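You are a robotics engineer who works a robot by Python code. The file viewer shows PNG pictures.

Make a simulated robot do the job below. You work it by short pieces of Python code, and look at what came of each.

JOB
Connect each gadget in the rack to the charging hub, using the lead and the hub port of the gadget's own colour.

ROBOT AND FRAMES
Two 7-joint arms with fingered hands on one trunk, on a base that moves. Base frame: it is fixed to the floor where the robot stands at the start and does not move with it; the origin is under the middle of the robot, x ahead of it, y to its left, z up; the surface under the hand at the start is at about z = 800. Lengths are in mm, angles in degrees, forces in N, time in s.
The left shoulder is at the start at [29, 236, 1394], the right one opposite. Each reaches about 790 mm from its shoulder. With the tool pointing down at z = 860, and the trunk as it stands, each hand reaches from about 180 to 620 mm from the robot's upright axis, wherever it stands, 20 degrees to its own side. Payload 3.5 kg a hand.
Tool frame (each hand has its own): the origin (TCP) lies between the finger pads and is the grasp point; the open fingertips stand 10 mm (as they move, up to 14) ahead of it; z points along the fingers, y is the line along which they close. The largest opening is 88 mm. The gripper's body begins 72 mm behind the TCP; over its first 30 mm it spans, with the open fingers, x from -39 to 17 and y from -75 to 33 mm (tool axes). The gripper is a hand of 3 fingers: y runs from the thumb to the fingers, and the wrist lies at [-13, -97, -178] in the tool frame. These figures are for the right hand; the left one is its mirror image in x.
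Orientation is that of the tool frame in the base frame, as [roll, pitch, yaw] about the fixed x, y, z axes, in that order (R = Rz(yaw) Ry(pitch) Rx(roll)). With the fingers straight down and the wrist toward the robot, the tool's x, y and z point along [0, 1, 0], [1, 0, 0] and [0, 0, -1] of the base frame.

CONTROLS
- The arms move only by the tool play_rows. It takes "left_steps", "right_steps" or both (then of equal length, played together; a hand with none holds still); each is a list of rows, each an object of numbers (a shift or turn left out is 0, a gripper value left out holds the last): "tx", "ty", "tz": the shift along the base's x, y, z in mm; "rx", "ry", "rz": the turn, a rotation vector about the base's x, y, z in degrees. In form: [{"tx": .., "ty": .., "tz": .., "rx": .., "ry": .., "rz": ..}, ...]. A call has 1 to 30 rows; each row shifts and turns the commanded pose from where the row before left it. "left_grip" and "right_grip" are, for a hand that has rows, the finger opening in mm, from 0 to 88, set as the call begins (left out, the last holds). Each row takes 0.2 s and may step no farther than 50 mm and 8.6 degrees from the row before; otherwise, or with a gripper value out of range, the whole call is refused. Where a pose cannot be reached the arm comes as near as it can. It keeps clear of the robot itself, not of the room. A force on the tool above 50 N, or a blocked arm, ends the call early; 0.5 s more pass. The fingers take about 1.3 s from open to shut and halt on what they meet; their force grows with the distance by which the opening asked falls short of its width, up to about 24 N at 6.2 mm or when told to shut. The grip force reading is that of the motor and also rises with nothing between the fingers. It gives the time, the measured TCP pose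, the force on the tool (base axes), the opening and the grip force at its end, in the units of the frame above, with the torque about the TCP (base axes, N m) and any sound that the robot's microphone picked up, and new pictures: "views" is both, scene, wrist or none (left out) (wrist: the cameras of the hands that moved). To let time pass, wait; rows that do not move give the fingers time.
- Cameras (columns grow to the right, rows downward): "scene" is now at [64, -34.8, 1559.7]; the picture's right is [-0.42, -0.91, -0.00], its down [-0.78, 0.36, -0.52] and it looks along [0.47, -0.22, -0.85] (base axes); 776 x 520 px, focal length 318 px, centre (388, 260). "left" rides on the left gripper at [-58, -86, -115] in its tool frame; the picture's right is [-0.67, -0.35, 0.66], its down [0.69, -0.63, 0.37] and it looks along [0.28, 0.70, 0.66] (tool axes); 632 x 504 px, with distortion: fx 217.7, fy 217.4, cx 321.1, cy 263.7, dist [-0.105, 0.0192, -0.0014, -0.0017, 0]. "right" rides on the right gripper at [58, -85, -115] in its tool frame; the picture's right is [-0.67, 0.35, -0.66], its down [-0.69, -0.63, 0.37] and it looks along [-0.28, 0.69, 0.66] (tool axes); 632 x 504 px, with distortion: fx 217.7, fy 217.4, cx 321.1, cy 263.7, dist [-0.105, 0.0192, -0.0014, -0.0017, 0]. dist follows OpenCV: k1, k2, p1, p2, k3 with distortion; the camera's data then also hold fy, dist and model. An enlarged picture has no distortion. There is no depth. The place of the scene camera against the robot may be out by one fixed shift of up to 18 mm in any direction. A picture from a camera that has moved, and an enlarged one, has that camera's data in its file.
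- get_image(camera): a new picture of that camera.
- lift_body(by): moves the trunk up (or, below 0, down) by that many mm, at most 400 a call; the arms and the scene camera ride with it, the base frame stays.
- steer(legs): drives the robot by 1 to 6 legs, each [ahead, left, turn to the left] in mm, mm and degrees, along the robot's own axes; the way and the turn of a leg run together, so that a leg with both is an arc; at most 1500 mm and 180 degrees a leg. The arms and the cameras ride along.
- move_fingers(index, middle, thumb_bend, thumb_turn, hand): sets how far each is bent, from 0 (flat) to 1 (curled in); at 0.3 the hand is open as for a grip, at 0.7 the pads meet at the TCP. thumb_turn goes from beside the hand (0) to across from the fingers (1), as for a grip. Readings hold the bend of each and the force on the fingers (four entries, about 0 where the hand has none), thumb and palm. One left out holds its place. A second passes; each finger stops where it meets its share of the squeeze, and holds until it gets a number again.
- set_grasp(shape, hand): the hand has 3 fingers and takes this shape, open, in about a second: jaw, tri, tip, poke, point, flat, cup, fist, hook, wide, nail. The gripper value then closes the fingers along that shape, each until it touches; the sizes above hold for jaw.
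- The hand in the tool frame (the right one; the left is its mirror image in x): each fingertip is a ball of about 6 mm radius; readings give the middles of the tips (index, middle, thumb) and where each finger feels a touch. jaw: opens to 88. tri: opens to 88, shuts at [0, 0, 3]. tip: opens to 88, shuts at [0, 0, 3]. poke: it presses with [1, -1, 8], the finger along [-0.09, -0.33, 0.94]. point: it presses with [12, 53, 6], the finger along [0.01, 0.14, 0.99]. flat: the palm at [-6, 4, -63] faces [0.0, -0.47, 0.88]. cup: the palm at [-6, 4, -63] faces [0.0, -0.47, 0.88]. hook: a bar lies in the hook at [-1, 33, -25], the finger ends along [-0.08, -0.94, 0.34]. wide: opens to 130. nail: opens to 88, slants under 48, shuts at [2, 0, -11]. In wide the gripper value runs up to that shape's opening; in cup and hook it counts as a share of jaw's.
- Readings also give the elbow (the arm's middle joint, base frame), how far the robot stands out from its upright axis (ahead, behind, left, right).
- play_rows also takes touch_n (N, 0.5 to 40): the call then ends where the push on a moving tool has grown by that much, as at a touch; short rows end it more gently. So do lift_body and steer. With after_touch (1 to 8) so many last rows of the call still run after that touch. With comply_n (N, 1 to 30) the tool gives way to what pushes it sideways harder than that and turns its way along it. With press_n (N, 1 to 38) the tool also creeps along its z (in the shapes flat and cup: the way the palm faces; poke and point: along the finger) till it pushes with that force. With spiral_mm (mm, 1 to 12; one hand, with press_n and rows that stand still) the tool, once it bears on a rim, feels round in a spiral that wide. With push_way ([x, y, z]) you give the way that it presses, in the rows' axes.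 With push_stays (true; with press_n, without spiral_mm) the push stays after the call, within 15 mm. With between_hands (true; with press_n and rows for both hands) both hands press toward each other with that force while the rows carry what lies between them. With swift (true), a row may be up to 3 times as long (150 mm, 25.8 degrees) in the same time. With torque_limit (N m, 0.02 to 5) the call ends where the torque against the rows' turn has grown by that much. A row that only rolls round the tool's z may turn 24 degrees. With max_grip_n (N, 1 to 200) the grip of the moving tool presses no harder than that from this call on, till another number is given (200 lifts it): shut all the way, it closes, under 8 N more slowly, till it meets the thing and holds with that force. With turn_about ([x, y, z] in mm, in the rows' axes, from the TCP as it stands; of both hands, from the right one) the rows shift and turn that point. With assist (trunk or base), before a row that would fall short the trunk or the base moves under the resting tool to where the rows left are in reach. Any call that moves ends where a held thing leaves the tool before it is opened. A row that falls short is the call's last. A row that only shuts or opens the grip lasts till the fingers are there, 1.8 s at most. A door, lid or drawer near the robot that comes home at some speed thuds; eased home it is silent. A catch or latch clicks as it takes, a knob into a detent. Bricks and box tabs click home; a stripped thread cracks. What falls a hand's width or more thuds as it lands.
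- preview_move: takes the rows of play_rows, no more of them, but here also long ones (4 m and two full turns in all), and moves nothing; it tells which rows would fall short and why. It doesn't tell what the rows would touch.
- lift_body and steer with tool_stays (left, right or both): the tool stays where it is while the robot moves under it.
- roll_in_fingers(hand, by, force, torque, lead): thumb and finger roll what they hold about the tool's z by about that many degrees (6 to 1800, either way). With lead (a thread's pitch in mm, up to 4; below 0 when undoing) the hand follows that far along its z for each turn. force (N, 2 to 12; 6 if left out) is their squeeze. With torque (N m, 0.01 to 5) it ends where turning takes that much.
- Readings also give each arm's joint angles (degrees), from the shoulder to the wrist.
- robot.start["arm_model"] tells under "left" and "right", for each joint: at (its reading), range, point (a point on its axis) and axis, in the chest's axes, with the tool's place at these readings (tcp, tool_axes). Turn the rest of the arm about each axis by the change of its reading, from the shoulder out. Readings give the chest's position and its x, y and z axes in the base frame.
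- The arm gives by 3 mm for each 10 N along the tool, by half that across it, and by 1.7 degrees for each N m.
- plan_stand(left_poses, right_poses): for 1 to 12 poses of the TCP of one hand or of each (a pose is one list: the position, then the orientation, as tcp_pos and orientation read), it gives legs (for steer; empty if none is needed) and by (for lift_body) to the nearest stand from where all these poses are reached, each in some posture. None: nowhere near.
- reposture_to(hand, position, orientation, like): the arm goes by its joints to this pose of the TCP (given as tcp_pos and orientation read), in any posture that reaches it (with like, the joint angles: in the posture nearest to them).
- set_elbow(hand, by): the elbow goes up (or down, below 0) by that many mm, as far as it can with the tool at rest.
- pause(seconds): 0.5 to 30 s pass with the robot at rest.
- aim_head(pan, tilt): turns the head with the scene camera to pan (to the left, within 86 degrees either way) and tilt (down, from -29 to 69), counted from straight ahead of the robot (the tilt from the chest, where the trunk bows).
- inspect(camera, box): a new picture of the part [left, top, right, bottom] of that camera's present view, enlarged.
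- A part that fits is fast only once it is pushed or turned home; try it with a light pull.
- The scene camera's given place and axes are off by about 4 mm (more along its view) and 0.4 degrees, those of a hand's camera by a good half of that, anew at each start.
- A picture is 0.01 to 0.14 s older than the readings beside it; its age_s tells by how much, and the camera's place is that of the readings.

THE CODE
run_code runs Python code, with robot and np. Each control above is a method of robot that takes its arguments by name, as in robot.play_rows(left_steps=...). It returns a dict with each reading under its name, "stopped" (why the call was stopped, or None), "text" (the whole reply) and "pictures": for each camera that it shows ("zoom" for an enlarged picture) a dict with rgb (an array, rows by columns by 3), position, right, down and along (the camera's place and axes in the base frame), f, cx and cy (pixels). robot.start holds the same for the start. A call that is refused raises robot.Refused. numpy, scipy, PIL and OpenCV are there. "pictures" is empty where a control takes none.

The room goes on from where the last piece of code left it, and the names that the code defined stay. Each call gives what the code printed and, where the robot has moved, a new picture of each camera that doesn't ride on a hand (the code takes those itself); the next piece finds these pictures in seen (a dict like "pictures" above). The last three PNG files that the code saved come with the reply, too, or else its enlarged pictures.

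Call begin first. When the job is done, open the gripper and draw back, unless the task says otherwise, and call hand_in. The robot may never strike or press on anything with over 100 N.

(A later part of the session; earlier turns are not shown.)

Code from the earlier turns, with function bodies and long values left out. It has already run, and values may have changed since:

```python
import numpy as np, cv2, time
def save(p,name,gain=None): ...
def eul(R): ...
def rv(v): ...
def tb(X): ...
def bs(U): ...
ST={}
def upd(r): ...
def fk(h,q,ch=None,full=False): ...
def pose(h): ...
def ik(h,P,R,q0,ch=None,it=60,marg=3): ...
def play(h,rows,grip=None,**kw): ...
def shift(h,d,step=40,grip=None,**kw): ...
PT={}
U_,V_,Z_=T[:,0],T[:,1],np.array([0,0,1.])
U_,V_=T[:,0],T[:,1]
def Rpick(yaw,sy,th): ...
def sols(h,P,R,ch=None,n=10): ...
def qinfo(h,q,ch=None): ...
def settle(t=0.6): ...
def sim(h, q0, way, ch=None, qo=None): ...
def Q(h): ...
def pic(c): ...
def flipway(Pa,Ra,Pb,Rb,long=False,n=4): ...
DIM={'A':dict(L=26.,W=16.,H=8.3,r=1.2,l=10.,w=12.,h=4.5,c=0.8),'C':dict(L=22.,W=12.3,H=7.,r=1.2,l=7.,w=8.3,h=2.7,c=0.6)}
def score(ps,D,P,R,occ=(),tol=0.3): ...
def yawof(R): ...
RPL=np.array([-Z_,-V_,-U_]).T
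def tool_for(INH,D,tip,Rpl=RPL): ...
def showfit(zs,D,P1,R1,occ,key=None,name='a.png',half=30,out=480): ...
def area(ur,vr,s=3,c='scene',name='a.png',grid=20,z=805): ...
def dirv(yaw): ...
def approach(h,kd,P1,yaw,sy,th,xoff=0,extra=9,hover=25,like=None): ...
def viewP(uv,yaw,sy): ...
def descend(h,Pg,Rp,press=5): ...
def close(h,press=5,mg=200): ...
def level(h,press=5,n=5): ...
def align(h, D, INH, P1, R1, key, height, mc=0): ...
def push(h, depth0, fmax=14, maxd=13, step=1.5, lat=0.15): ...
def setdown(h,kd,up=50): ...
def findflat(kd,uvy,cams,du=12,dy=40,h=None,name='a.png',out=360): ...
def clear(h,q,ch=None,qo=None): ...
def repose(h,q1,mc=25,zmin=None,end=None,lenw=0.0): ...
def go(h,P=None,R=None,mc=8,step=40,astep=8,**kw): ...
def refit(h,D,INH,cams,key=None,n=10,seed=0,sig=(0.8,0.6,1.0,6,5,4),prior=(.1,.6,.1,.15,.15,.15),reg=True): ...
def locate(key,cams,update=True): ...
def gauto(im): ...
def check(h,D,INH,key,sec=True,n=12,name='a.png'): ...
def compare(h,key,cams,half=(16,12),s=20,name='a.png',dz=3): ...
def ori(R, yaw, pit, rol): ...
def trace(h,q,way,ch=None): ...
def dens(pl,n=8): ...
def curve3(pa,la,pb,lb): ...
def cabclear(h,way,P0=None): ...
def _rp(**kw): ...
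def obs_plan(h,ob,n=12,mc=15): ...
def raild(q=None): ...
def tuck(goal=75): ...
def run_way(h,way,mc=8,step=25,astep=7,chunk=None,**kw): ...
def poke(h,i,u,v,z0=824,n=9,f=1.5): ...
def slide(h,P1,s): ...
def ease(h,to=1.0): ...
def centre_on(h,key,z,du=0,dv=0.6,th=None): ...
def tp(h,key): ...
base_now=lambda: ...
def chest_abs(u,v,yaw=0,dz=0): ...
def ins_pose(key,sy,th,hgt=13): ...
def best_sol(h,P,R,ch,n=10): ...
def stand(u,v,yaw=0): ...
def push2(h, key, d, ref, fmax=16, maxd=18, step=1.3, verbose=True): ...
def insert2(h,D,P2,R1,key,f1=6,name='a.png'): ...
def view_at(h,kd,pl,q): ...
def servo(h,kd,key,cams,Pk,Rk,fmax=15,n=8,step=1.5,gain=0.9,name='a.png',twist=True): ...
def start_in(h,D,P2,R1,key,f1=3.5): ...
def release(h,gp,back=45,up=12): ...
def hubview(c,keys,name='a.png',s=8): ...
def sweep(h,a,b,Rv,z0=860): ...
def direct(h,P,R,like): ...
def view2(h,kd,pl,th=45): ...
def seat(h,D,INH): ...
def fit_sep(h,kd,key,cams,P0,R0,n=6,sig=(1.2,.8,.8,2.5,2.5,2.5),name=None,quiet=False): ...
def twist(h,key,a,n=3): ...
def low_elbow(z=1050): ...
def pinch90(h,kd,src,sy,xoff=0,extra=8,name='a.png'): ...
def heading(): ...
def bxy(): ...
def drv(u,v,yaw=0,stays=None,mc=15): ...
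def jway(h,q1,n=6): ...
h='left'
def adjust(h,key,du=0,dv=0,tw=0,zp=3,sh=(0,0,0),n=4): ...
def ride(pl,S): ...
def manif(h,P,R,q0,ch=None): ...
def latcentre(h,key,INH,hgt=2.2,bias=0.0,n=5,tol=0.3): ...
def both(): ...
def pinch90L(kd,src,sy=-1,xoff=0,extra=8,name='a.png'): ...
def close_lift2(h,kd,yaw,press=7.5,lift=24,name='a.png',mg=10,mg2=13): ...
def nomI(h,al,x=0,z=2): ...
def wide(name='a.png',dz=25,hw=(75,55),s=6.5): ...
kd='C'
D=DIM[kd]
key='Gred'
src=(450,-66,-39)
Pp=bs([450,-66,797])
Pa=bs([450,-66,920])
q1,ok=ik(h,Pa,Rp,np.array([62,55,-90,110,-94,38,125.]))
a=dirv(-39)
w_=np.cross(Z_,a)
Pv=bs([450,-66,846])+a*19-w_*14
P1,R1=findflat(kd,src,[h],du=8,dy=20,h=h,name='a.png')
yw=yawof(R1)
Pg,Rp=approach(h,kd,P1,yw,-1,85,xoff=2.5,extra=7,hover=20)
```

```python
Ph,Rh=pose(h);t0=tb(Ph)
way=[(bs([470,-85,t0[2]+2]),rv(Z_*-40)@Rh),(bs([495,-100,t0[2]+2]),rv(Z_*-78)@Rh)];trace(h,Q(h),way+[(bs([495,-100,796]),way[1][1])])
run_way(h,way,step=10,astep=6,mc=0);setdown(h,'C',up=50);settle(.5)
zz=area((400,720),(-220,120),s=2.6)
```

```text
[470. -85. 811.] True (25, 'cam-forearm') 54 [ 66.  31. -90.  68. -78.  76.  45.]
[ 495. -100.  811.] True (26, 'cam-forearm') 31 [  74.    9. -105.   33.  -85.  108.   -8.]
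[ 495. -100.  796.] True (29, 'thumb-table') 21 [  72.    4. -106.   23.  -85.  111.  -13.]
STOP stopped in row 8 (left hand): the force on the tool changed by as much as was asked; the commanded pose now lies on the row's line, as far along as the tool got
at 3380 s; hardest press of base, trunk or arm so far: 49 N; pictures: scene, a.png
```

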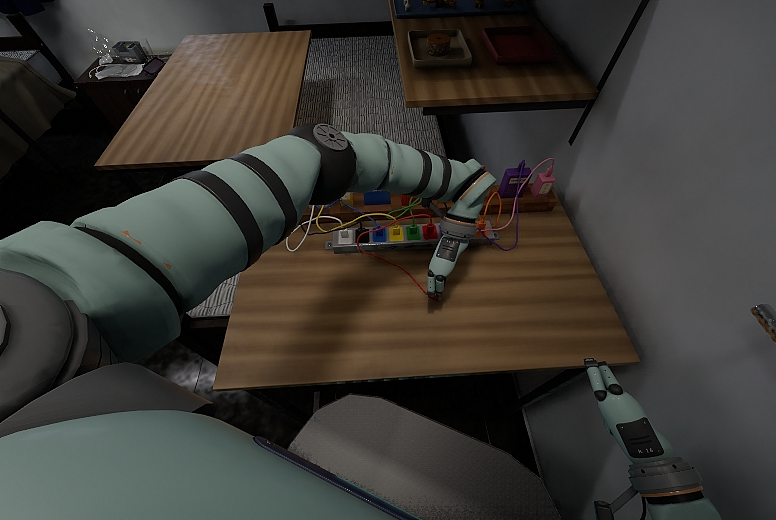

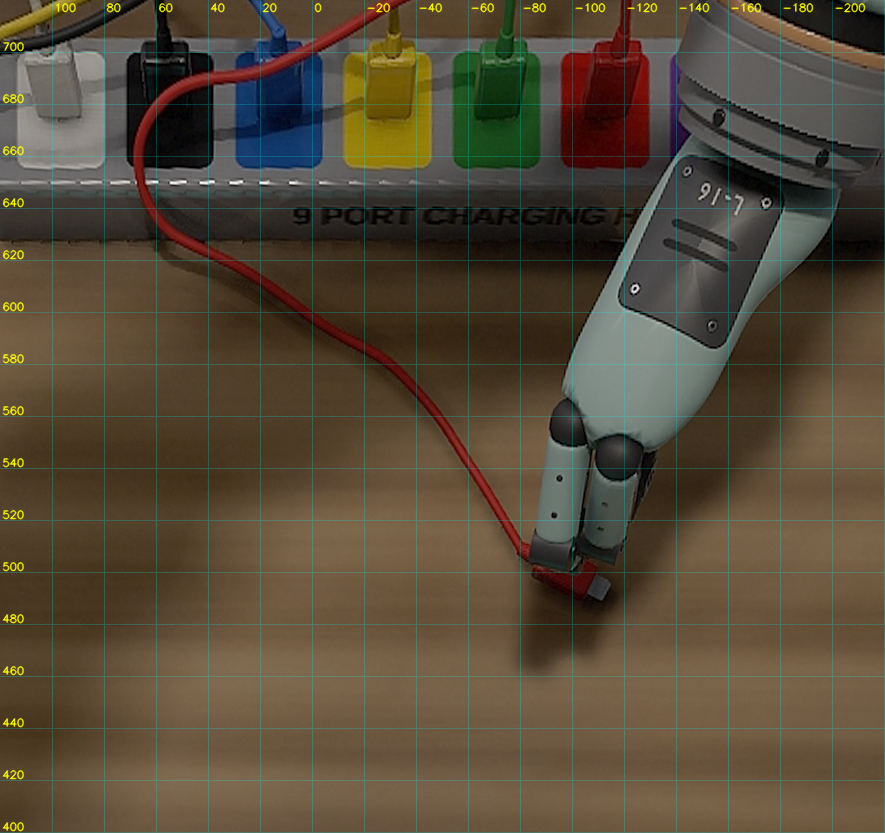

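```python
src=(499,-97,-117);Rp=Rpick(-117,1,54);Pp=bs([495,-103,798]);Pg_,Rg_=ins_pose('Gred',-1,54,hgt=22);res=[]
for q in sols(h,Pp,Rp,n=10):
    w=[(Pp+[0,0,70],Rp)]+flipway(Pp+[0,0,70],Rp,bs([590,-80,965]),Rg_)+[(Pg_+[0,0,45]-U_*50,Rg_),(Pg_,Rg_),(Pg_-[0,0,12],Rg_)]
    s=sim(h,q,w);res.append((s[1]*min(s[3],s[2][0]+10),q.round(),s[1],s[0].round(),round(s[2][0]),s[2][1],round(s[3])))
res.sort(key=lambda x:-x[0])
for x in res[:4]: print(x[1:])
Pv=viewP(src,-117,1);Pa=Pv+[0,0,80];q1,ok=ik(h,Pa,Rp,res[0][1]);print(q1.round(),ok,clear(h,q1))
shift(h,bs([-15,30,60]),step=20)
repose(h,q1,zmin=905,end=(Pa,Rp));go(h,Pv,Rp,step=20,mc=0);settle(.5);print(Q(h))
P1,R1=findflat(kd,src,[h],du=8,dy=20,h=h,name='a.png')
```

```text
(array([  4.,  10., -19.,  96.,  43., -55.,  40.]), True, array([ 45.,  36., -48.,  70.,  26., -29., -17.]), 17, 'thumb-Gblue', 26)
(array([  9.,  21., -30.,  96.,  40., -48.,  54.]), True, array([ 50.,  40., -58.,  71.,  21., -27.,  -3.]), 17, 'thumb-Gblue', 26)
(array([ 35.,  43., -71.,  98.,  14., -34., 113.]), True, array([ 71.,  44., -98.,  71.,  -5., -26.,  55.]), 16, 'thumb-Gblue', 25)
(array([  1.,  -4.,  -6.,  96.,  44., -63.,  25.]), True, array([ 40.,  30., -36.,  70.,  32., -32., -33.]), 6, 'fore-trunk', 17)
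[ 10.  15. -11. 113.  56. -81.  56.] True (55.63802250307532, 'cam-forearm')
path 2 (31.365736967568978, 'cam-forearm') [ 355. -307.  913.] [ 561.  -77. 1077.]
[  6.6  13.4 -13.5 101.3  51.2 -64.4  42. ]
found C [500.74 -97.08] -117.4 [0.96 0.96 0.96]
at 3391 s; hardest press of base, trunk or arm so far: 49 N; pictures: scene, a.png
```

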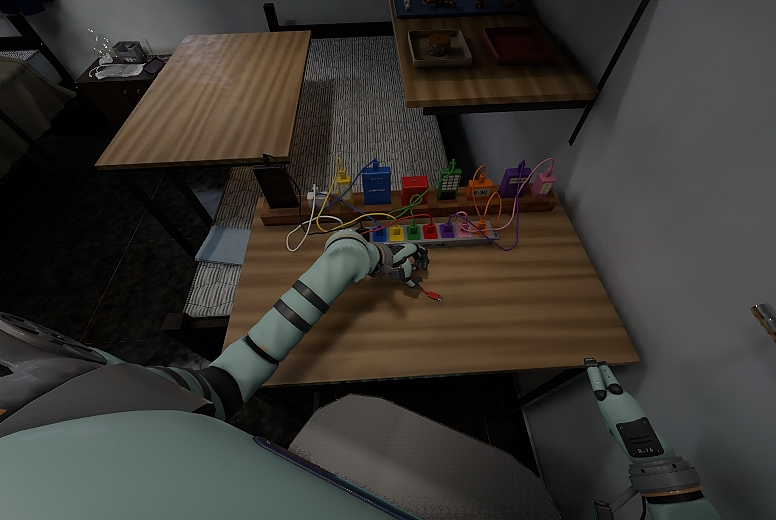

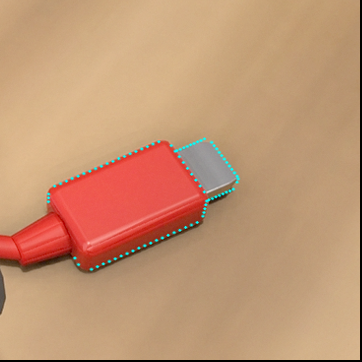

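```python
upd(robot.set_elbow(hand=h,by=55));print(Q(h),clear(h,Q(h)))
yw=yawof(R1);Pg,Rp=approach(h,kd,P1,yw,1,54,xoff=-2.5,extra=8,hover=20);descend(h,Pg,Rp,press=5.5);print(level(h,5.5,2))
close(h,5,12);play(h,[dict(tz=3.5)]*6,max_grip_n=15);settle(.5)
INH,P1,R1,zs,occ=refit(h,D,nomI(h,55,-2,1.5),[h],n=14,sig=(1.5,.5,1.,3,4,3));showfit(zs,D,P1,R1,occ,out=480,half=24);print('angle',np.degrees(np.arccos(INH[1][2,0])),ST[h+'_finger forces'],ST[h+'_width'])
```

```text
[ 16.4  35.8 -36.6 102.2  45.6 -47.1  66.3] (58.44739387029918, 'knuckle-hub')
STOP stopped in row 9 (left hand): the force on the tool changed by as much as was asked; the commanded pose now lies on the row's line, as far along as the tool got
tips [ 517.47 -101.78  807.1   490.26  -86.47  806.7 ] F [ 0.67 -0.2   3.18] [1.9, 0.0, 0.0, 0.2, 2.7, 0.0]
  level 3.2 2.3 [807.54 807.79]
True
closed [ 508.6  -100.48  806.98  490.92  -90.27  807.42] 8.5 [10.2, 0.0, 0.0, 0.1, 12.1, 0.1]
fit [0.94 0.93 0.93] [0.94] moved [-0.9  -0.27  0.19] [-3.8  3.7  1.2] tips [[-1.0, 9.7, 1.3], [-1.4, -10.7, 1.1]] reg []
angle 51.3141376143228 [5.5, 0.0, 0.0, 0.0, 5.4, 0.0] 8.5
at 3407 s; hardest press of base, trunk or arm so far: 49 N; pictures: scene, a.png
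```

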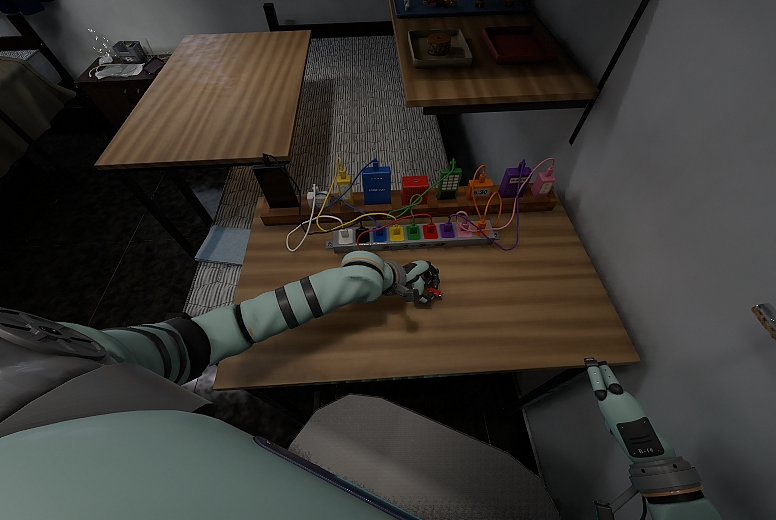

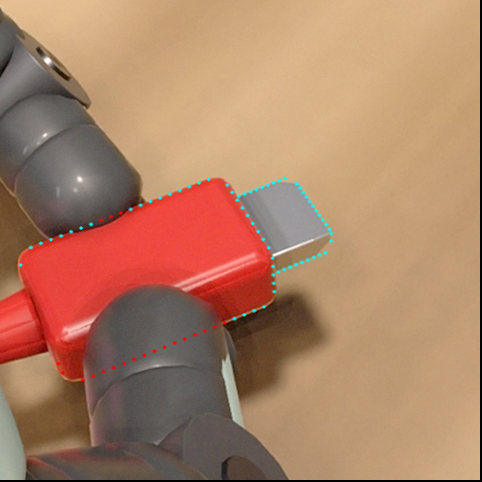

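```python
Pt,Rt=tool_for(INH,D,PT[key]+[0,0,10]);Ph,Rh=pose(h);Pa=bs([515,-90,885])
way=[(Pa,Rh)]+flipway(Pa,Rh,bs([590,-80,965]),Rt,False,4)+[(Pt+[0,0,60]-U_*60,Rt),(Pt+[0,0,45],Rt)]
q=trace(h,Q(h),way+[(Pt,Rt),(Pt-[0,0,17],Rt)])
run_way(h,way,step=14,astep=6,mc=0);settle(.6);print(ST[h+'_finger forces'],ST[h+'_width'],locate(key,[h]))
p=pic(h);save(cv2.resize(gauto(p['rgb']),None,fx=1.6,fy=1.6,interpolation=cv2.INTER_CUBIC),'a.png')
```

```text
[515. -90. 885.] True (69, 'cam-forearm') 34 [ 17.  34. -34. 110.  47. -58.  73.]
[534. -87. 905.] True (64, 'cam-forearm') 31 [ 25.  39. -40. 113.  43. -64.  62.]
[552. -85. 925.] True (57, 'cam-forearm') 29 [ 32.  42. -46. 115.  39. -68.  49.]
[571. -82. 945.] True (49, 'cam-forearm') 27 [ 38.  46. -53. 117.  33. -68.  35.]
[590. -80. 965.] True (42, 'cam-forearm') 26 [ 44.  50. -60. 118.  25. -66.  19.]
[711. -83. 981.] True (44, 'cam-forearm') 31 [ 56.  52. -63.  95.  35. -43.   4.]
[771. -83. 966.] True (50, 'thumb-plugGblue') 57 [ 62.  49. -69.  78.  40. -29.  -7.]
[771. -83. 921.] True (20, 'thumb-Gblue') 67 [ 58.  44. -68.  72.  34. -24.  -8.]
[771. -83. 904.] True (15, 'thumb-Gblue') 66 [ 56.  43. -68.  69.  32. -22.  -8.]
left el 36 score 0.89 du -1.16 rest [-0.    0.07 -0.06]
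[4.9, 0.0, 0.0, 0.1, 4.9, 0.0] 7.5 [(array([ 625.07, -174.91,  997.79]), array([ 0.48, -0.65, -0.59]))]
at 3418 s; hardest press of base, trunk or arm so far: 49 N; pictures: scene, a.png
```

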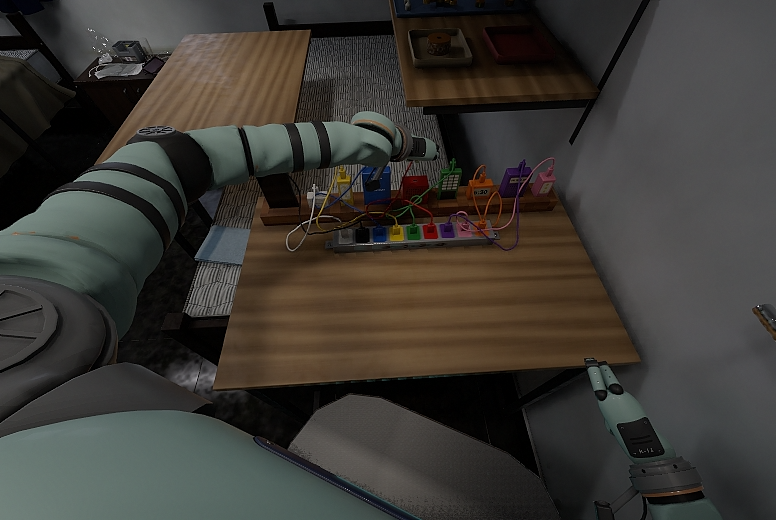

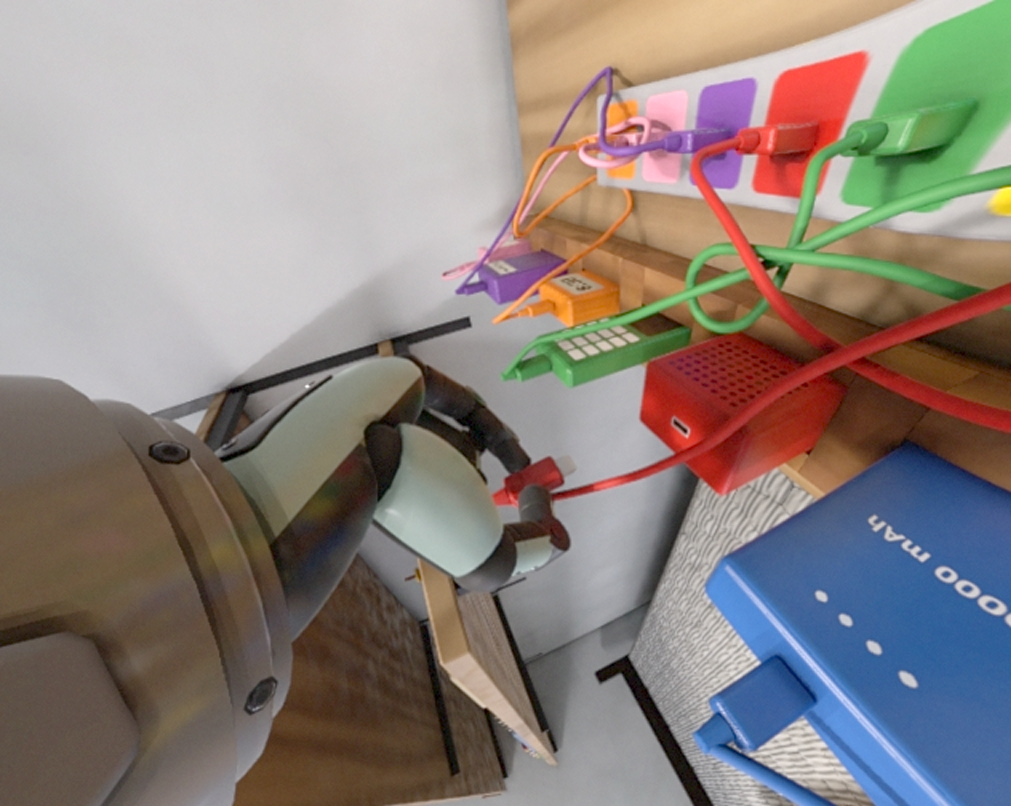

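```python
r=go(h,Pt+[0,0,3],Rt,step=7,mc=0,touch_n=2.5);settle(.6);print(r['stopped'],locate(key,[h]))
INH,P1,R1,P2=check(h,D,INH,key,sec=False,n=10,name='b.png');wide('a.png',12,(50,36),9)
```

```text
left el 22 score 0.83 du -1.34 rest [ 0.   -0.36  0.57]
None [(array([ 626.87, -172.2 ,  952.54]), array([ 0.54, -0.76, -0.37]))]
fit [0.99 0.99 0.98] [0.98] moved [ 1.25  0.31 -0.03] [-0.9 -7.2  0.7] tips [[-1.8, 9.7, 2.1], [-3.6, -11.0, 1.6]] reg [array([ 0.65,  0.93, -0.19])]
  tip-port [-2.34  1.76 11.55] ang [-1.  -7.1  1. ]
at 3421 s; hardest press of base, trunk or arm so far: 49 N; pictures: scene, b.png, a.png
```

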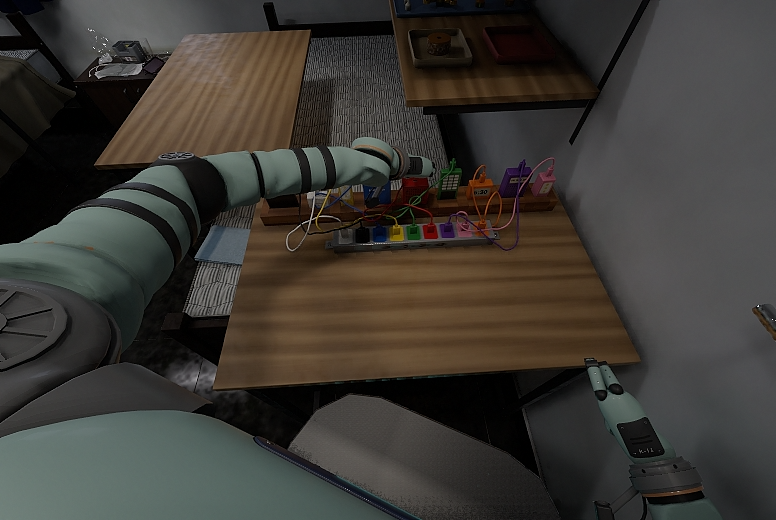

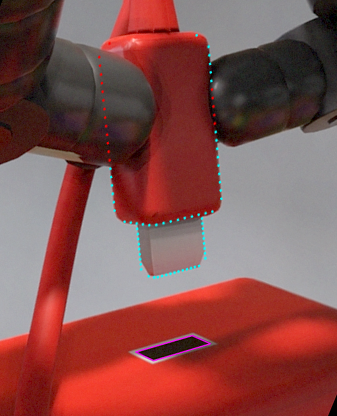

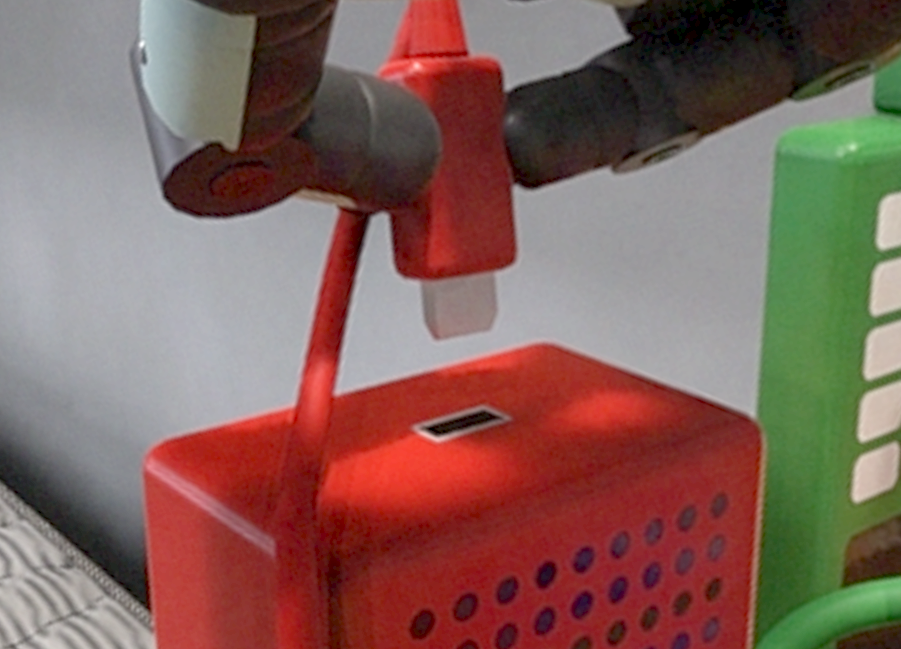

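```python
PT[key]=PT[key]-U_*1.1
INH,P1,R1,P2=check(h,D,INH,key,sec=False,n=6,name='b.png');align(h,D,INH,P1,R1,key,5)
INH,P1,R1,P2=check(h,D,INH,key,sec=False,n=8,name='b.png');align(h,D,INH,P1,R1,key,2.5)
INH,hg=latcentre(h,key,INH,2.0,n=3);compare(h,key,[h]);print(ST[h+'_finger forces'],ST[h+'_width'])
```

```text
fit [0.98 0.98 0.98] [0.98] moved [0.01 0.05 0.01] [-0.3 -0.1 -0.4] tips [[-1.9, 9.6, 2.1], [-3.5, -11.1, 1.6]] reg [array([ 0.13,  0.48, -0.5 ])]
  tip-port [-1.81  1.37 11.25] ang [-1.3 -7.2  0.7]
fit [0.92 0.91 0.91] [0.92] moved [-0.7  -0.23 -0.08] [ 2.7  1.3 -1.3] tips [[-1.4, 9.9, 1.7], [-4.2, -11.5, 1.3]] reg [array([ 0.17, -0.08,  0.71])]
  tip-port [-0.23  1.2   5.91] ang [ 3.   1.1 -1.2]
fit [0.86 0.86 0.86] [0.87] moved [-0.01 -0.1   0.06] [-2.2 -1.1 -0.7] tips [[-1.5, 9.9, 2.1], [-4.0, -11.5, 0.9]] reg [array([ 0.23,  0.42, -0.23])]
  tip-port [ 0.14 -0.2   2.09] ang [-2.3 -1.3 -1. ]
   lat 0.08 height 2.09
left right is [-0.58 -0.81  0.  ] view [ 0.79 -0.57 -0.22]
[6.0, 0.0, 0.0, 0.0, 5.9, 0.0] 7.6
at 3424 s; hardest press of base, trunk or arm so far: 49 N; pictures: scene, b.png, a.png
```

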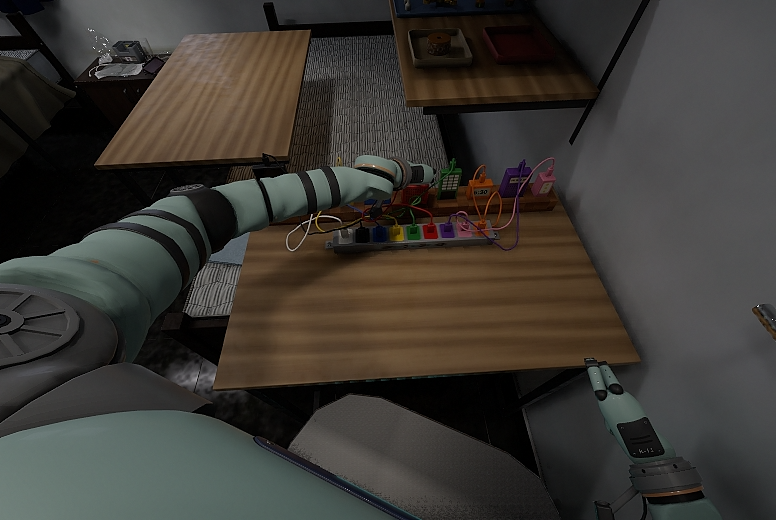

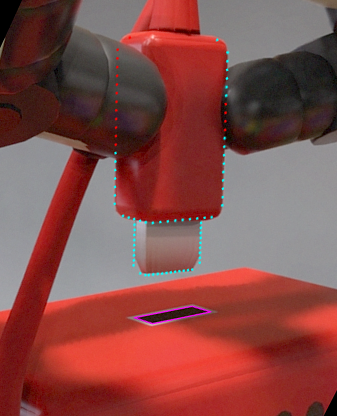

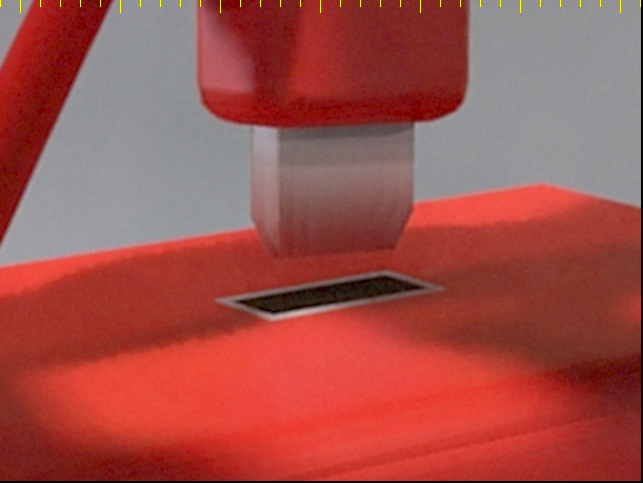

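```python
best=[]
for dp,dy in ((0,0),(-6,-4.4),(-3,-2.2),(-9,-6.5),(3,2.2)):
    I0=(INH[0],INH[1]@rv([0,dp,dy]))
    I1,P1,R1,zs,occ=refit(h,D,I0,[h],key,n=4,sig=(.4,.3,.4,3,1,1));best.append((score(zs,D,P1,R1,occ),I1,P1,R1,zs,occ))
s,I1,P1,R1,zs,occ=max(best,key=lambda x:x[0]);showfit(zs,D,P1,R1,occ,out=600,half=22);print(s,eul(RPL.T@R1))
```

```text
fit [0.86 0.86 0.86] [0.86] moved [-0.02 -0.08  0.15] [-2.4 -0.4 -0.4] tips [[-1.6, 9.9, 2.4], [-3.9, -11.4, 0.3]] reg [array([ 0.23,  0.42, -0.23])]
  tip-port [-0.14  0.    2.11] ang [-4.8 -1.7 -1.4]
fit [0.88 0.86 0.86] [0.89] moved [ 0.59 -0.08  0.16] [-2.3 -0.8 -0.9] tips [[-2.8, 9.7, 2.5], [-3.4, -11.7, 0.7]] reg [array([ 0.23,  0.42, -0.23])]
  tip-port [-2.28  1.49  1.82] ang [-4.2 -8.3 -6.1]
fit [0.86 0.86 0.86] [0.88] moved [ 0.73 -0.18  0.26] [-2.1 -1.8 -1.6] tips [[-2.7, 9.9, 2.4], [-3.9, -11.6, 0.6]] reg [array([ 0.23,  0.42, -0.23])]
  tip-port [-1.74  1.11  1.55] ang [-4.2 -6.3 -4.6]
fit [0.88 0.87 0.87] [0.89] moved [ 0.75 -0.23  0.36] [-3.6  4.2  2.7] tips [[-2.7, 9.9, 2.5], [-3.8, -11.5, 0.1]] reg [array([ 0.23,  0.42, -0.23])]
  tip-port [-1.91  1.21  1.61] ang [-5.8 -6.3 -4.6]
fit [0.87 0.87 0.86] [0.86] moved [-0.08 -0.06  0.1 ] [-1.8 -3.1 -2.3] tips [[-1.5, 9.9, 2.3], [-3.9, -11.4, 0.5]] reg [array([ 0.24,  0.45, -0.28])]
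  tip-port [ 0.01 -0.08  2.11] ang [-4.2 -1.4 -1.1]
0.89447284 [-5.78 -6.28 -4.61]
at 3424 s; hardest press of base, trunk or arm so far: 49 N; pictures: a.png
```

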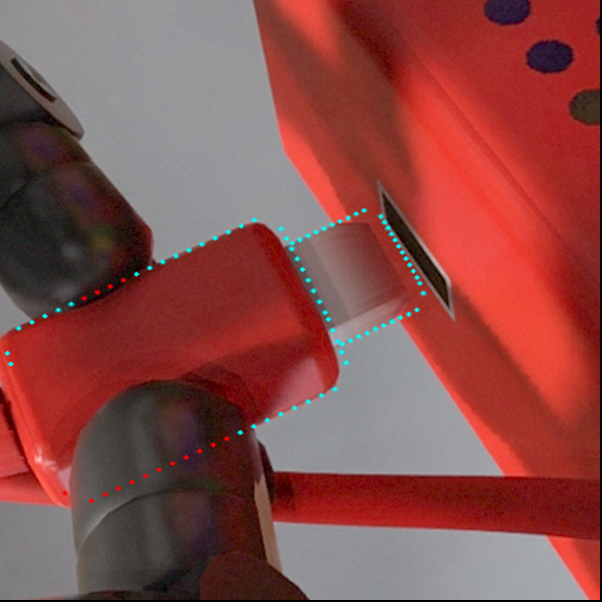

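```python
adjust(h,key,du=-3.2,dv=2.3,tw=1.5,zp=2);settle(.5);compare(h,key,[h])
```

```text
F [ 0.24 -0.08  0.15] [] [[-1.9, -11.0, 23.5], [-2.3, 10.4, 25.4]]
left right is [-0.57 -0.82  0.  ] view [ 0.81 -0.56 -0.15]
at 3426 s; hardest press of base, trunk or arm so far: 49 N; pictures: scene, a.png
```

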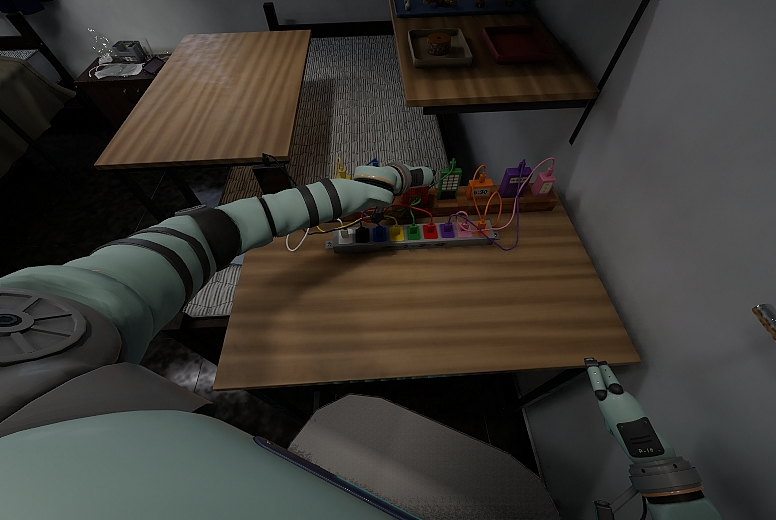

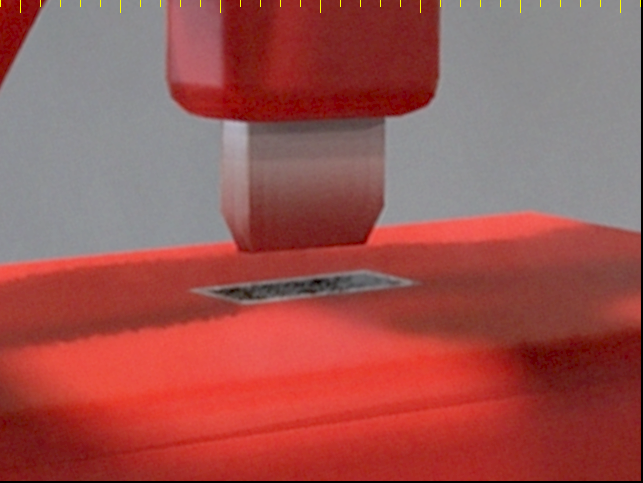

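```python
d,sn=push(h,2.0,fmax=1.3,step=.6,maxd=1.5,lat=0)
compare(h,key,[h]);print(tp(h,key))
```

```text
1.4:[-0.0, -0.2, -0.3] 0.8:[0.2, -0.0, -0.2] 0.2:[-0.2, -0.0, 1.2] -0.4:[0.1, 0.1, 1.4] [] w 8.0 5.7
left right is [-0.56 -0.83  0.  ] view [ 0.82 -0.56 -0.13]
[[-2.0, -10.1, 19.3], [-2.4, 11.4, 21.3]]
at 3430 s; hardest press of base, trunk or arm so far: 49 N; pictures: scene, a.png
```

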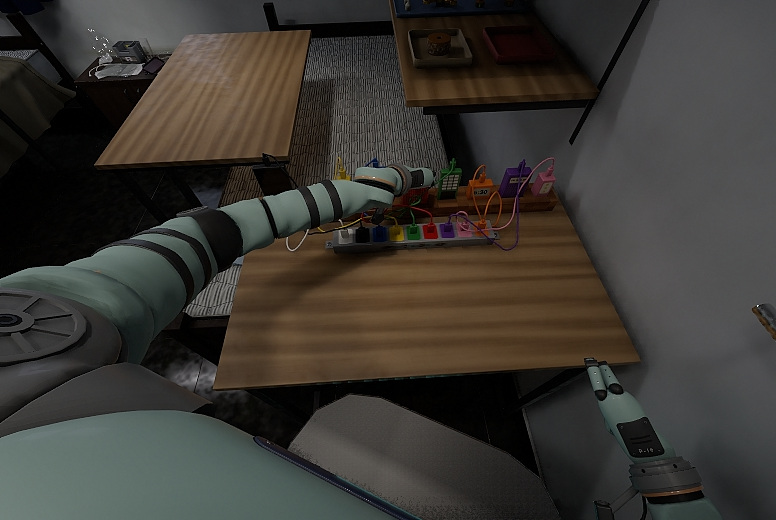

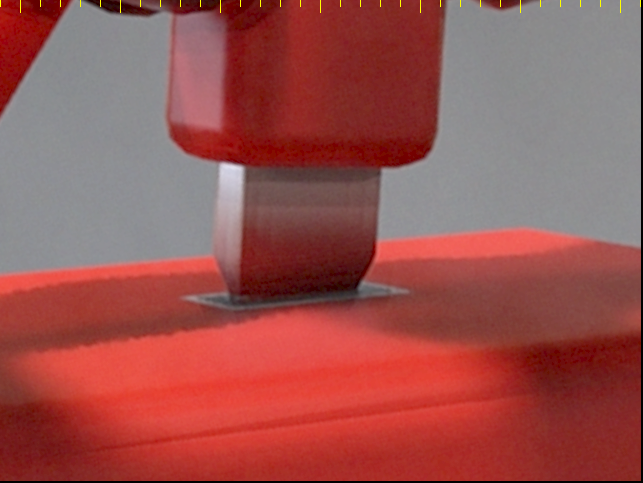

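```python
shift(h,[0,0,1.8],step=1);adjust(h,key,du=0,dv=1.5,zp=1.2,sh=(-1.0,0.7,0));settle(.5);compare(h,key,[h],name='b.png')
d,sn=push(h,1.2,fmax=1.5,step=.6,maxd=1.7,lat=0)
compare(h,key,[h]);both();print(tp(h,key))
```

```text
F [-0.29 -0.31 -0.16] [] [[-3.6, -9.6, 21.5], [-4.1, 11.9, 23.0]]
left right is [-0.56 -0.83  0.  ] view [ 0.82 -0.56 -0.14]
0.6:[0.0, -0.4, -0.0] 0.0:[-0.1, -0.2, -0.2] -0.6:[-0.2, -0.0, 0.4] -1.2:[0.2, -0.8, 1.2] -1.8:[0.5, -0.1, 1.7] [] w 8.0 6.3
left right is [-0.55 -0.83  0.  ] view [ 0.83 -0.55 -0.12]
[[-3.8, -9.2, 18.7], [-2.9, 10.8, 20.4]]
at 3437 s; hardest press of base, trunk or arm so far: 49 N; pictures: scene, a.png
```

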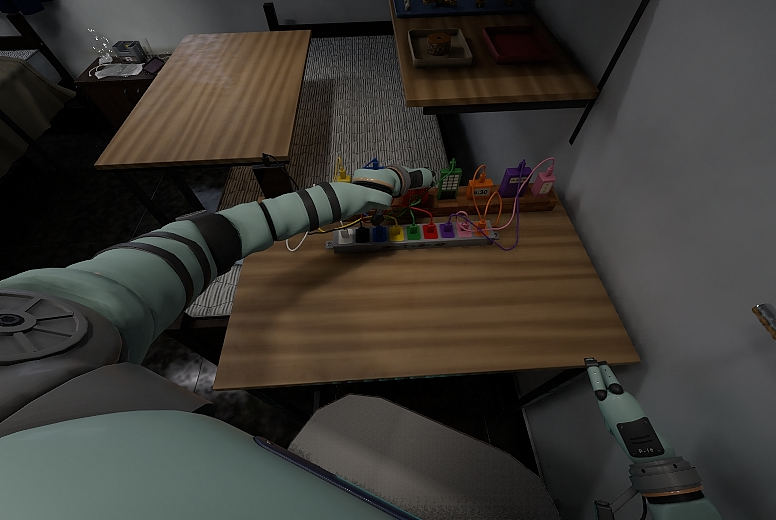

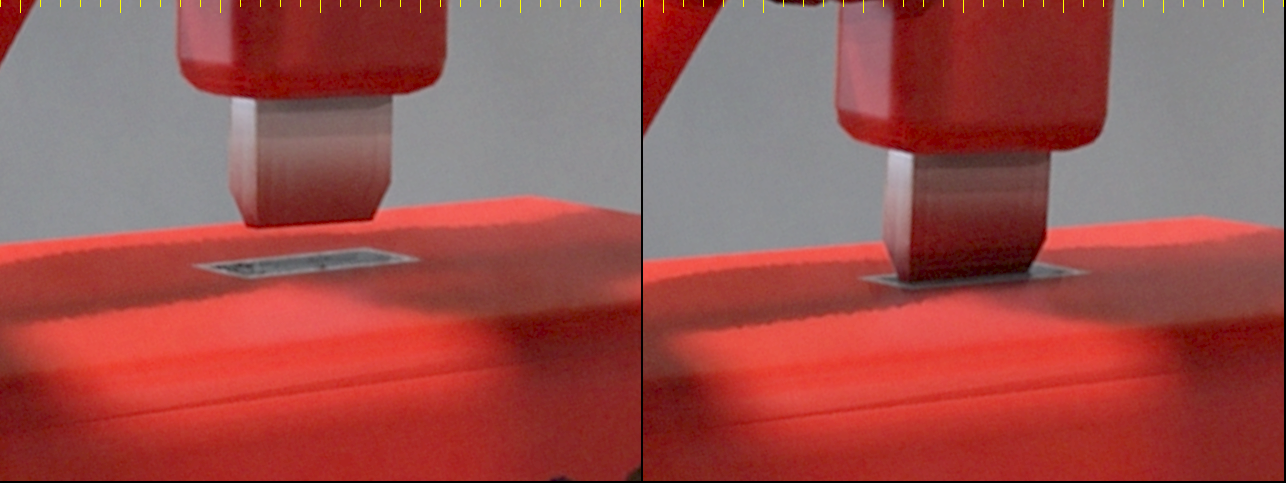

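```python
s_=bs([-0.1,-0.3,0]);play(h,[dict(tx=s_[0]/2,ty=s_[1]/2)]*2+[{}]*2)
d,sn=push(h,0,fmax=3.0,step=.6,maxd=1.7,lat=0)
compare(h,key,[h]);print(tp(h,key))
```

```text
-0.6:[0.0, 0.3, 2.2] -1.2:[-0.1, -0.1, 2.5] -1.8:[-0.2, -1.0, 2.6] [] w 6.5 11.8
left right is [-0.56 -0.83  0.  ] view [ 0.83 -0.55 -0.1 ]
[[-3.6, -11.1, 15.0], [-2.7, 9.4, 18.5]]
at 3442 s; hardest press of base, trunk or arm so far: 49 N; pictures: scene, a.png
```

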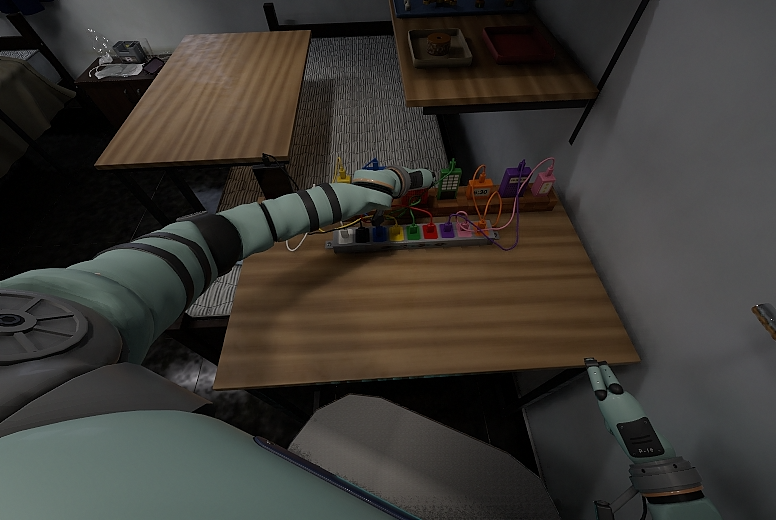

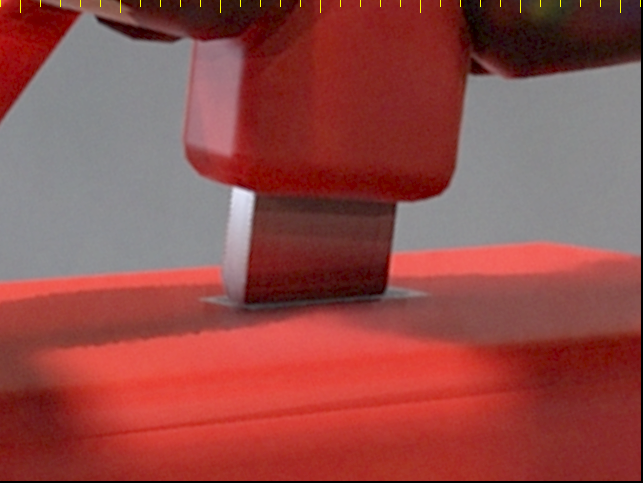

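```python
adjust(h,key,du=0,dv=4.5,zp=0,sh=(0,0,-0.3),n=5);compare(h,key,[h]);print(ST[h+'_finger forces'],clear(h,Q(h)))
```

```text
F [-0.55  0.52  2.52] [] [[-1.8, -7.6, 17.3], [-2.3, 12.4, 17.7]]
left right is [-0.58 -0.82  0.  ] view [ 0.82 -0.57 -0.05]
[15.3, 0.0, 0.1, 0.0, 15.6, 0.0] (17.04511314519064, 'thumb-Gblue')
at 3444 s; hardest press of base, trunk or arm so far: 49 N; pictures: scene, a.png
```

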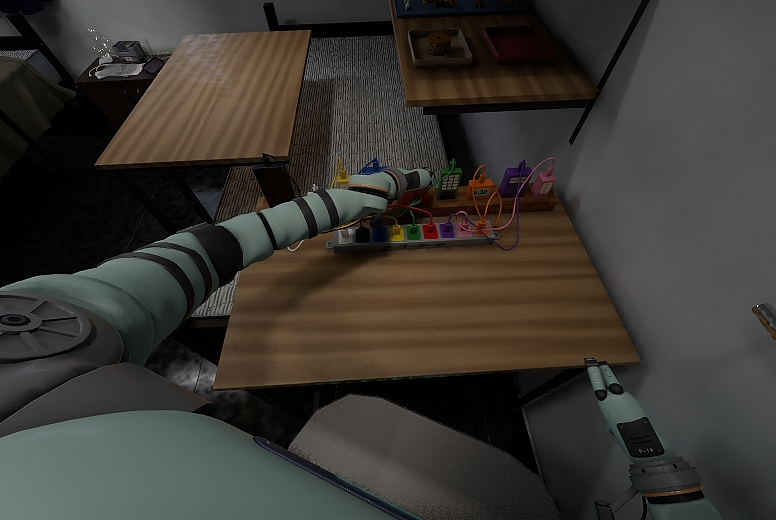

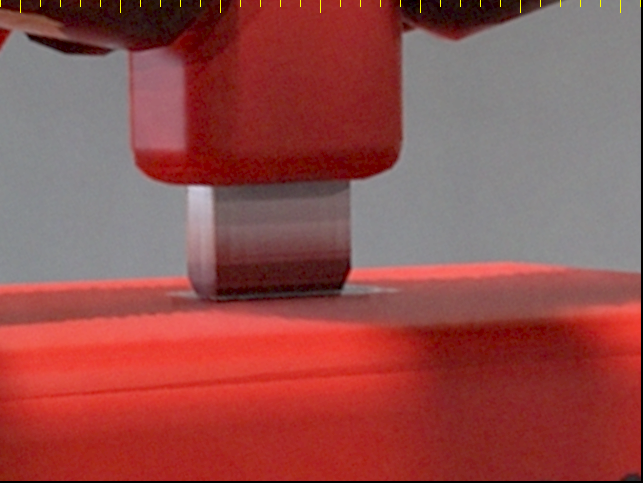

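```python
s_=bs([-0.3,-0.8,-0.3]);play(h,[dict(tx=s_[0]/2,ty=s_[1]/2,tz=s_[2]/2)]*2+[{}]*2);print(tb(ST[h+'_mean force']));compare(h,key,[h],name='b.png')
d,sn=push(h,-1,fmax=4.5,step=.7,maxd=3.0,lat=0.15)
compare(h,key,[h]);both();print(tp(h,key))
```

```text
[0.18 1.2  2.87]
left right is [-0.56 -0.83  0.  ] view [ 0.82 -0.56 -0.06]
-1.7:[0.4, 1.2, 2.7] -2.4:[-0.0, 1.1, 3.9] -3.1:[-0.6, 1.1, 4.4] [] w 5.8 14.6
left right is [-0.56 -0.83  0.  ] view [ 0.83 -0.56 -0.04]
[[-2.2, -10.2, 15.7], [-3.1, 9.4, 16.9]]
at 3447 s; hardest press of base, trunk or arm so far: 49 N; pictures: scene, a.png
```

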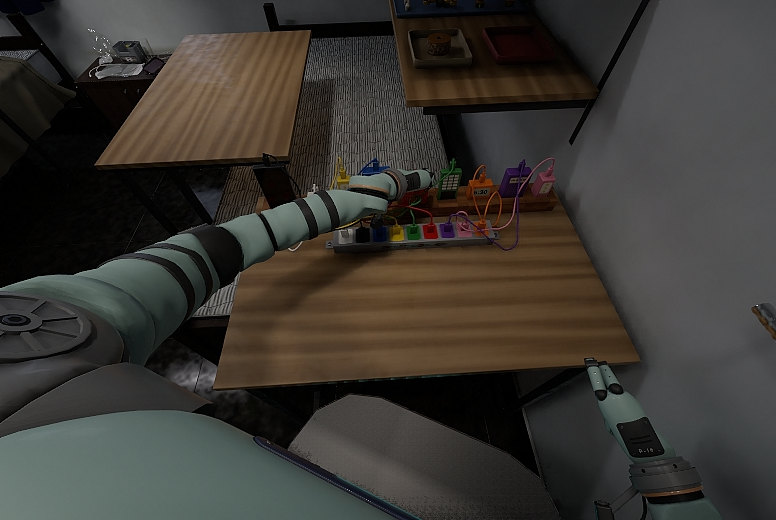

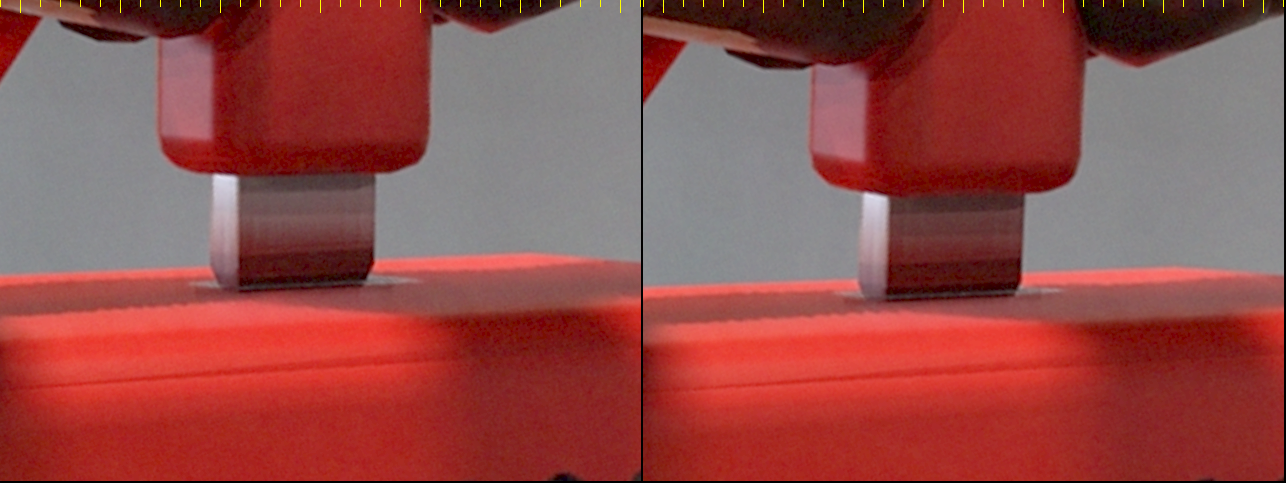

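```python
adjust(h,key,du=3,dv=0,zp=0,sh=(0,0,-0.3));compare(h,key,[h],name='b.png')
d,sn=push(h,-2,fmax=6,step=.7,maxd=4.0,lat=0.1)
compare(h,key,[h]);both();print(tp(h,key))
```

```text
F [-0.17  1.5   3.86] [] [[-1.1, -8.7, 16.7], [-2.0, 10.9, 17.9]]
left right is [-0.57 -0.82  0.  ] view [ 0.82 -0.57 -0.09]
-2.7:[-0.6, 0.4, 4.3] -3.4:[-0.8, 1.0, 6.1] [] w 5.8 15.1
left right is [-0.57 -0.82  0.  ] view [ 0.82 -0.57 -0.09]
[[-1.2, -8.5, 16.2], [-2.1, 11.1, 17.4]]
at 3451 s; hardest press of base, trunk or arm so far: 49 N; pictures: scene, a.png
```

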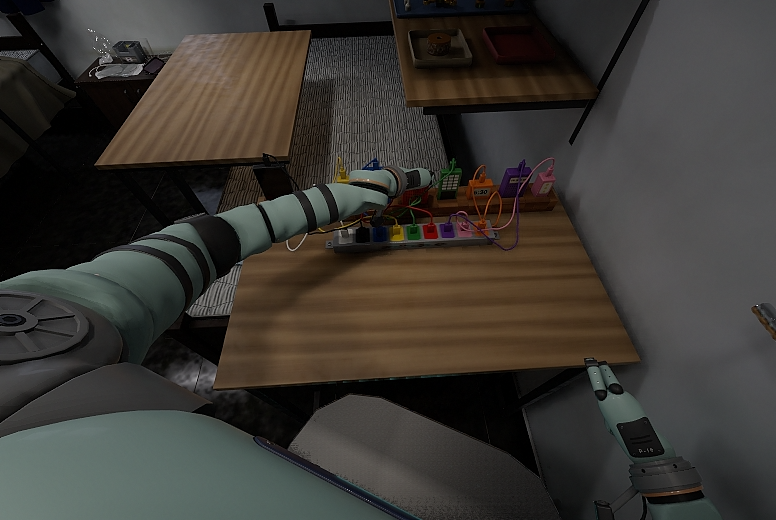

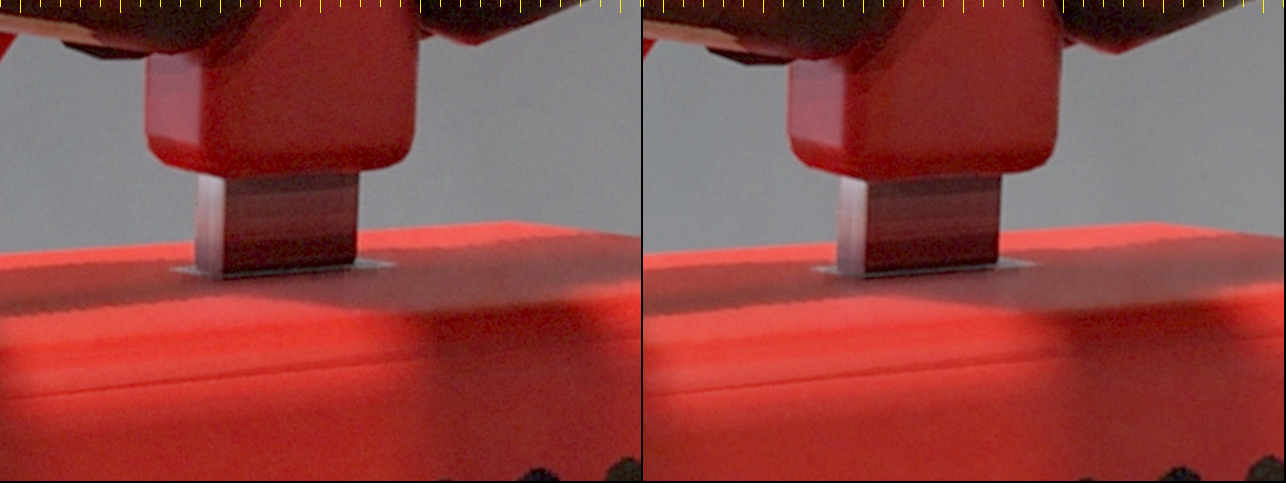

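```python
adjust(h,key,du=0,dv=0.5,tw=2.5,zp=0,sh=(0,0,-0.3));compare(h,key,[h],name='b.png')
d,sn=push(h,-3,fmax=8,step=.8,maxd=5.3,lat=0.1)
compare(h,key,[h]);both();print(tp(h,key))
```

```text
F [-1.01  0.22  4.7 ] [] [[-1.8, -9.5, 15.7], [-3.4, 10.1, 16.7]]
left right is [-0.53 -0.85  0.  ] view [ 0.84 -0.53 -0.08]
-3.8:[-0.3, -0.8, 6.2] -4.6:[-0.8, -0.5, 7.8] -5.4:[-1.5, 0.9, 8.2] [] w 6.4 15.5
left right is [-0.52 -0.85  0.  ] view [ 0.85 -0.52 -0.06]
[[-2.5, -9.5, 14.7], [-4.1, 10.1, 15.6]]
at 3455 s; hardest press of base, trunk or arm so far: 49 N; pictures: scene, a.png
```

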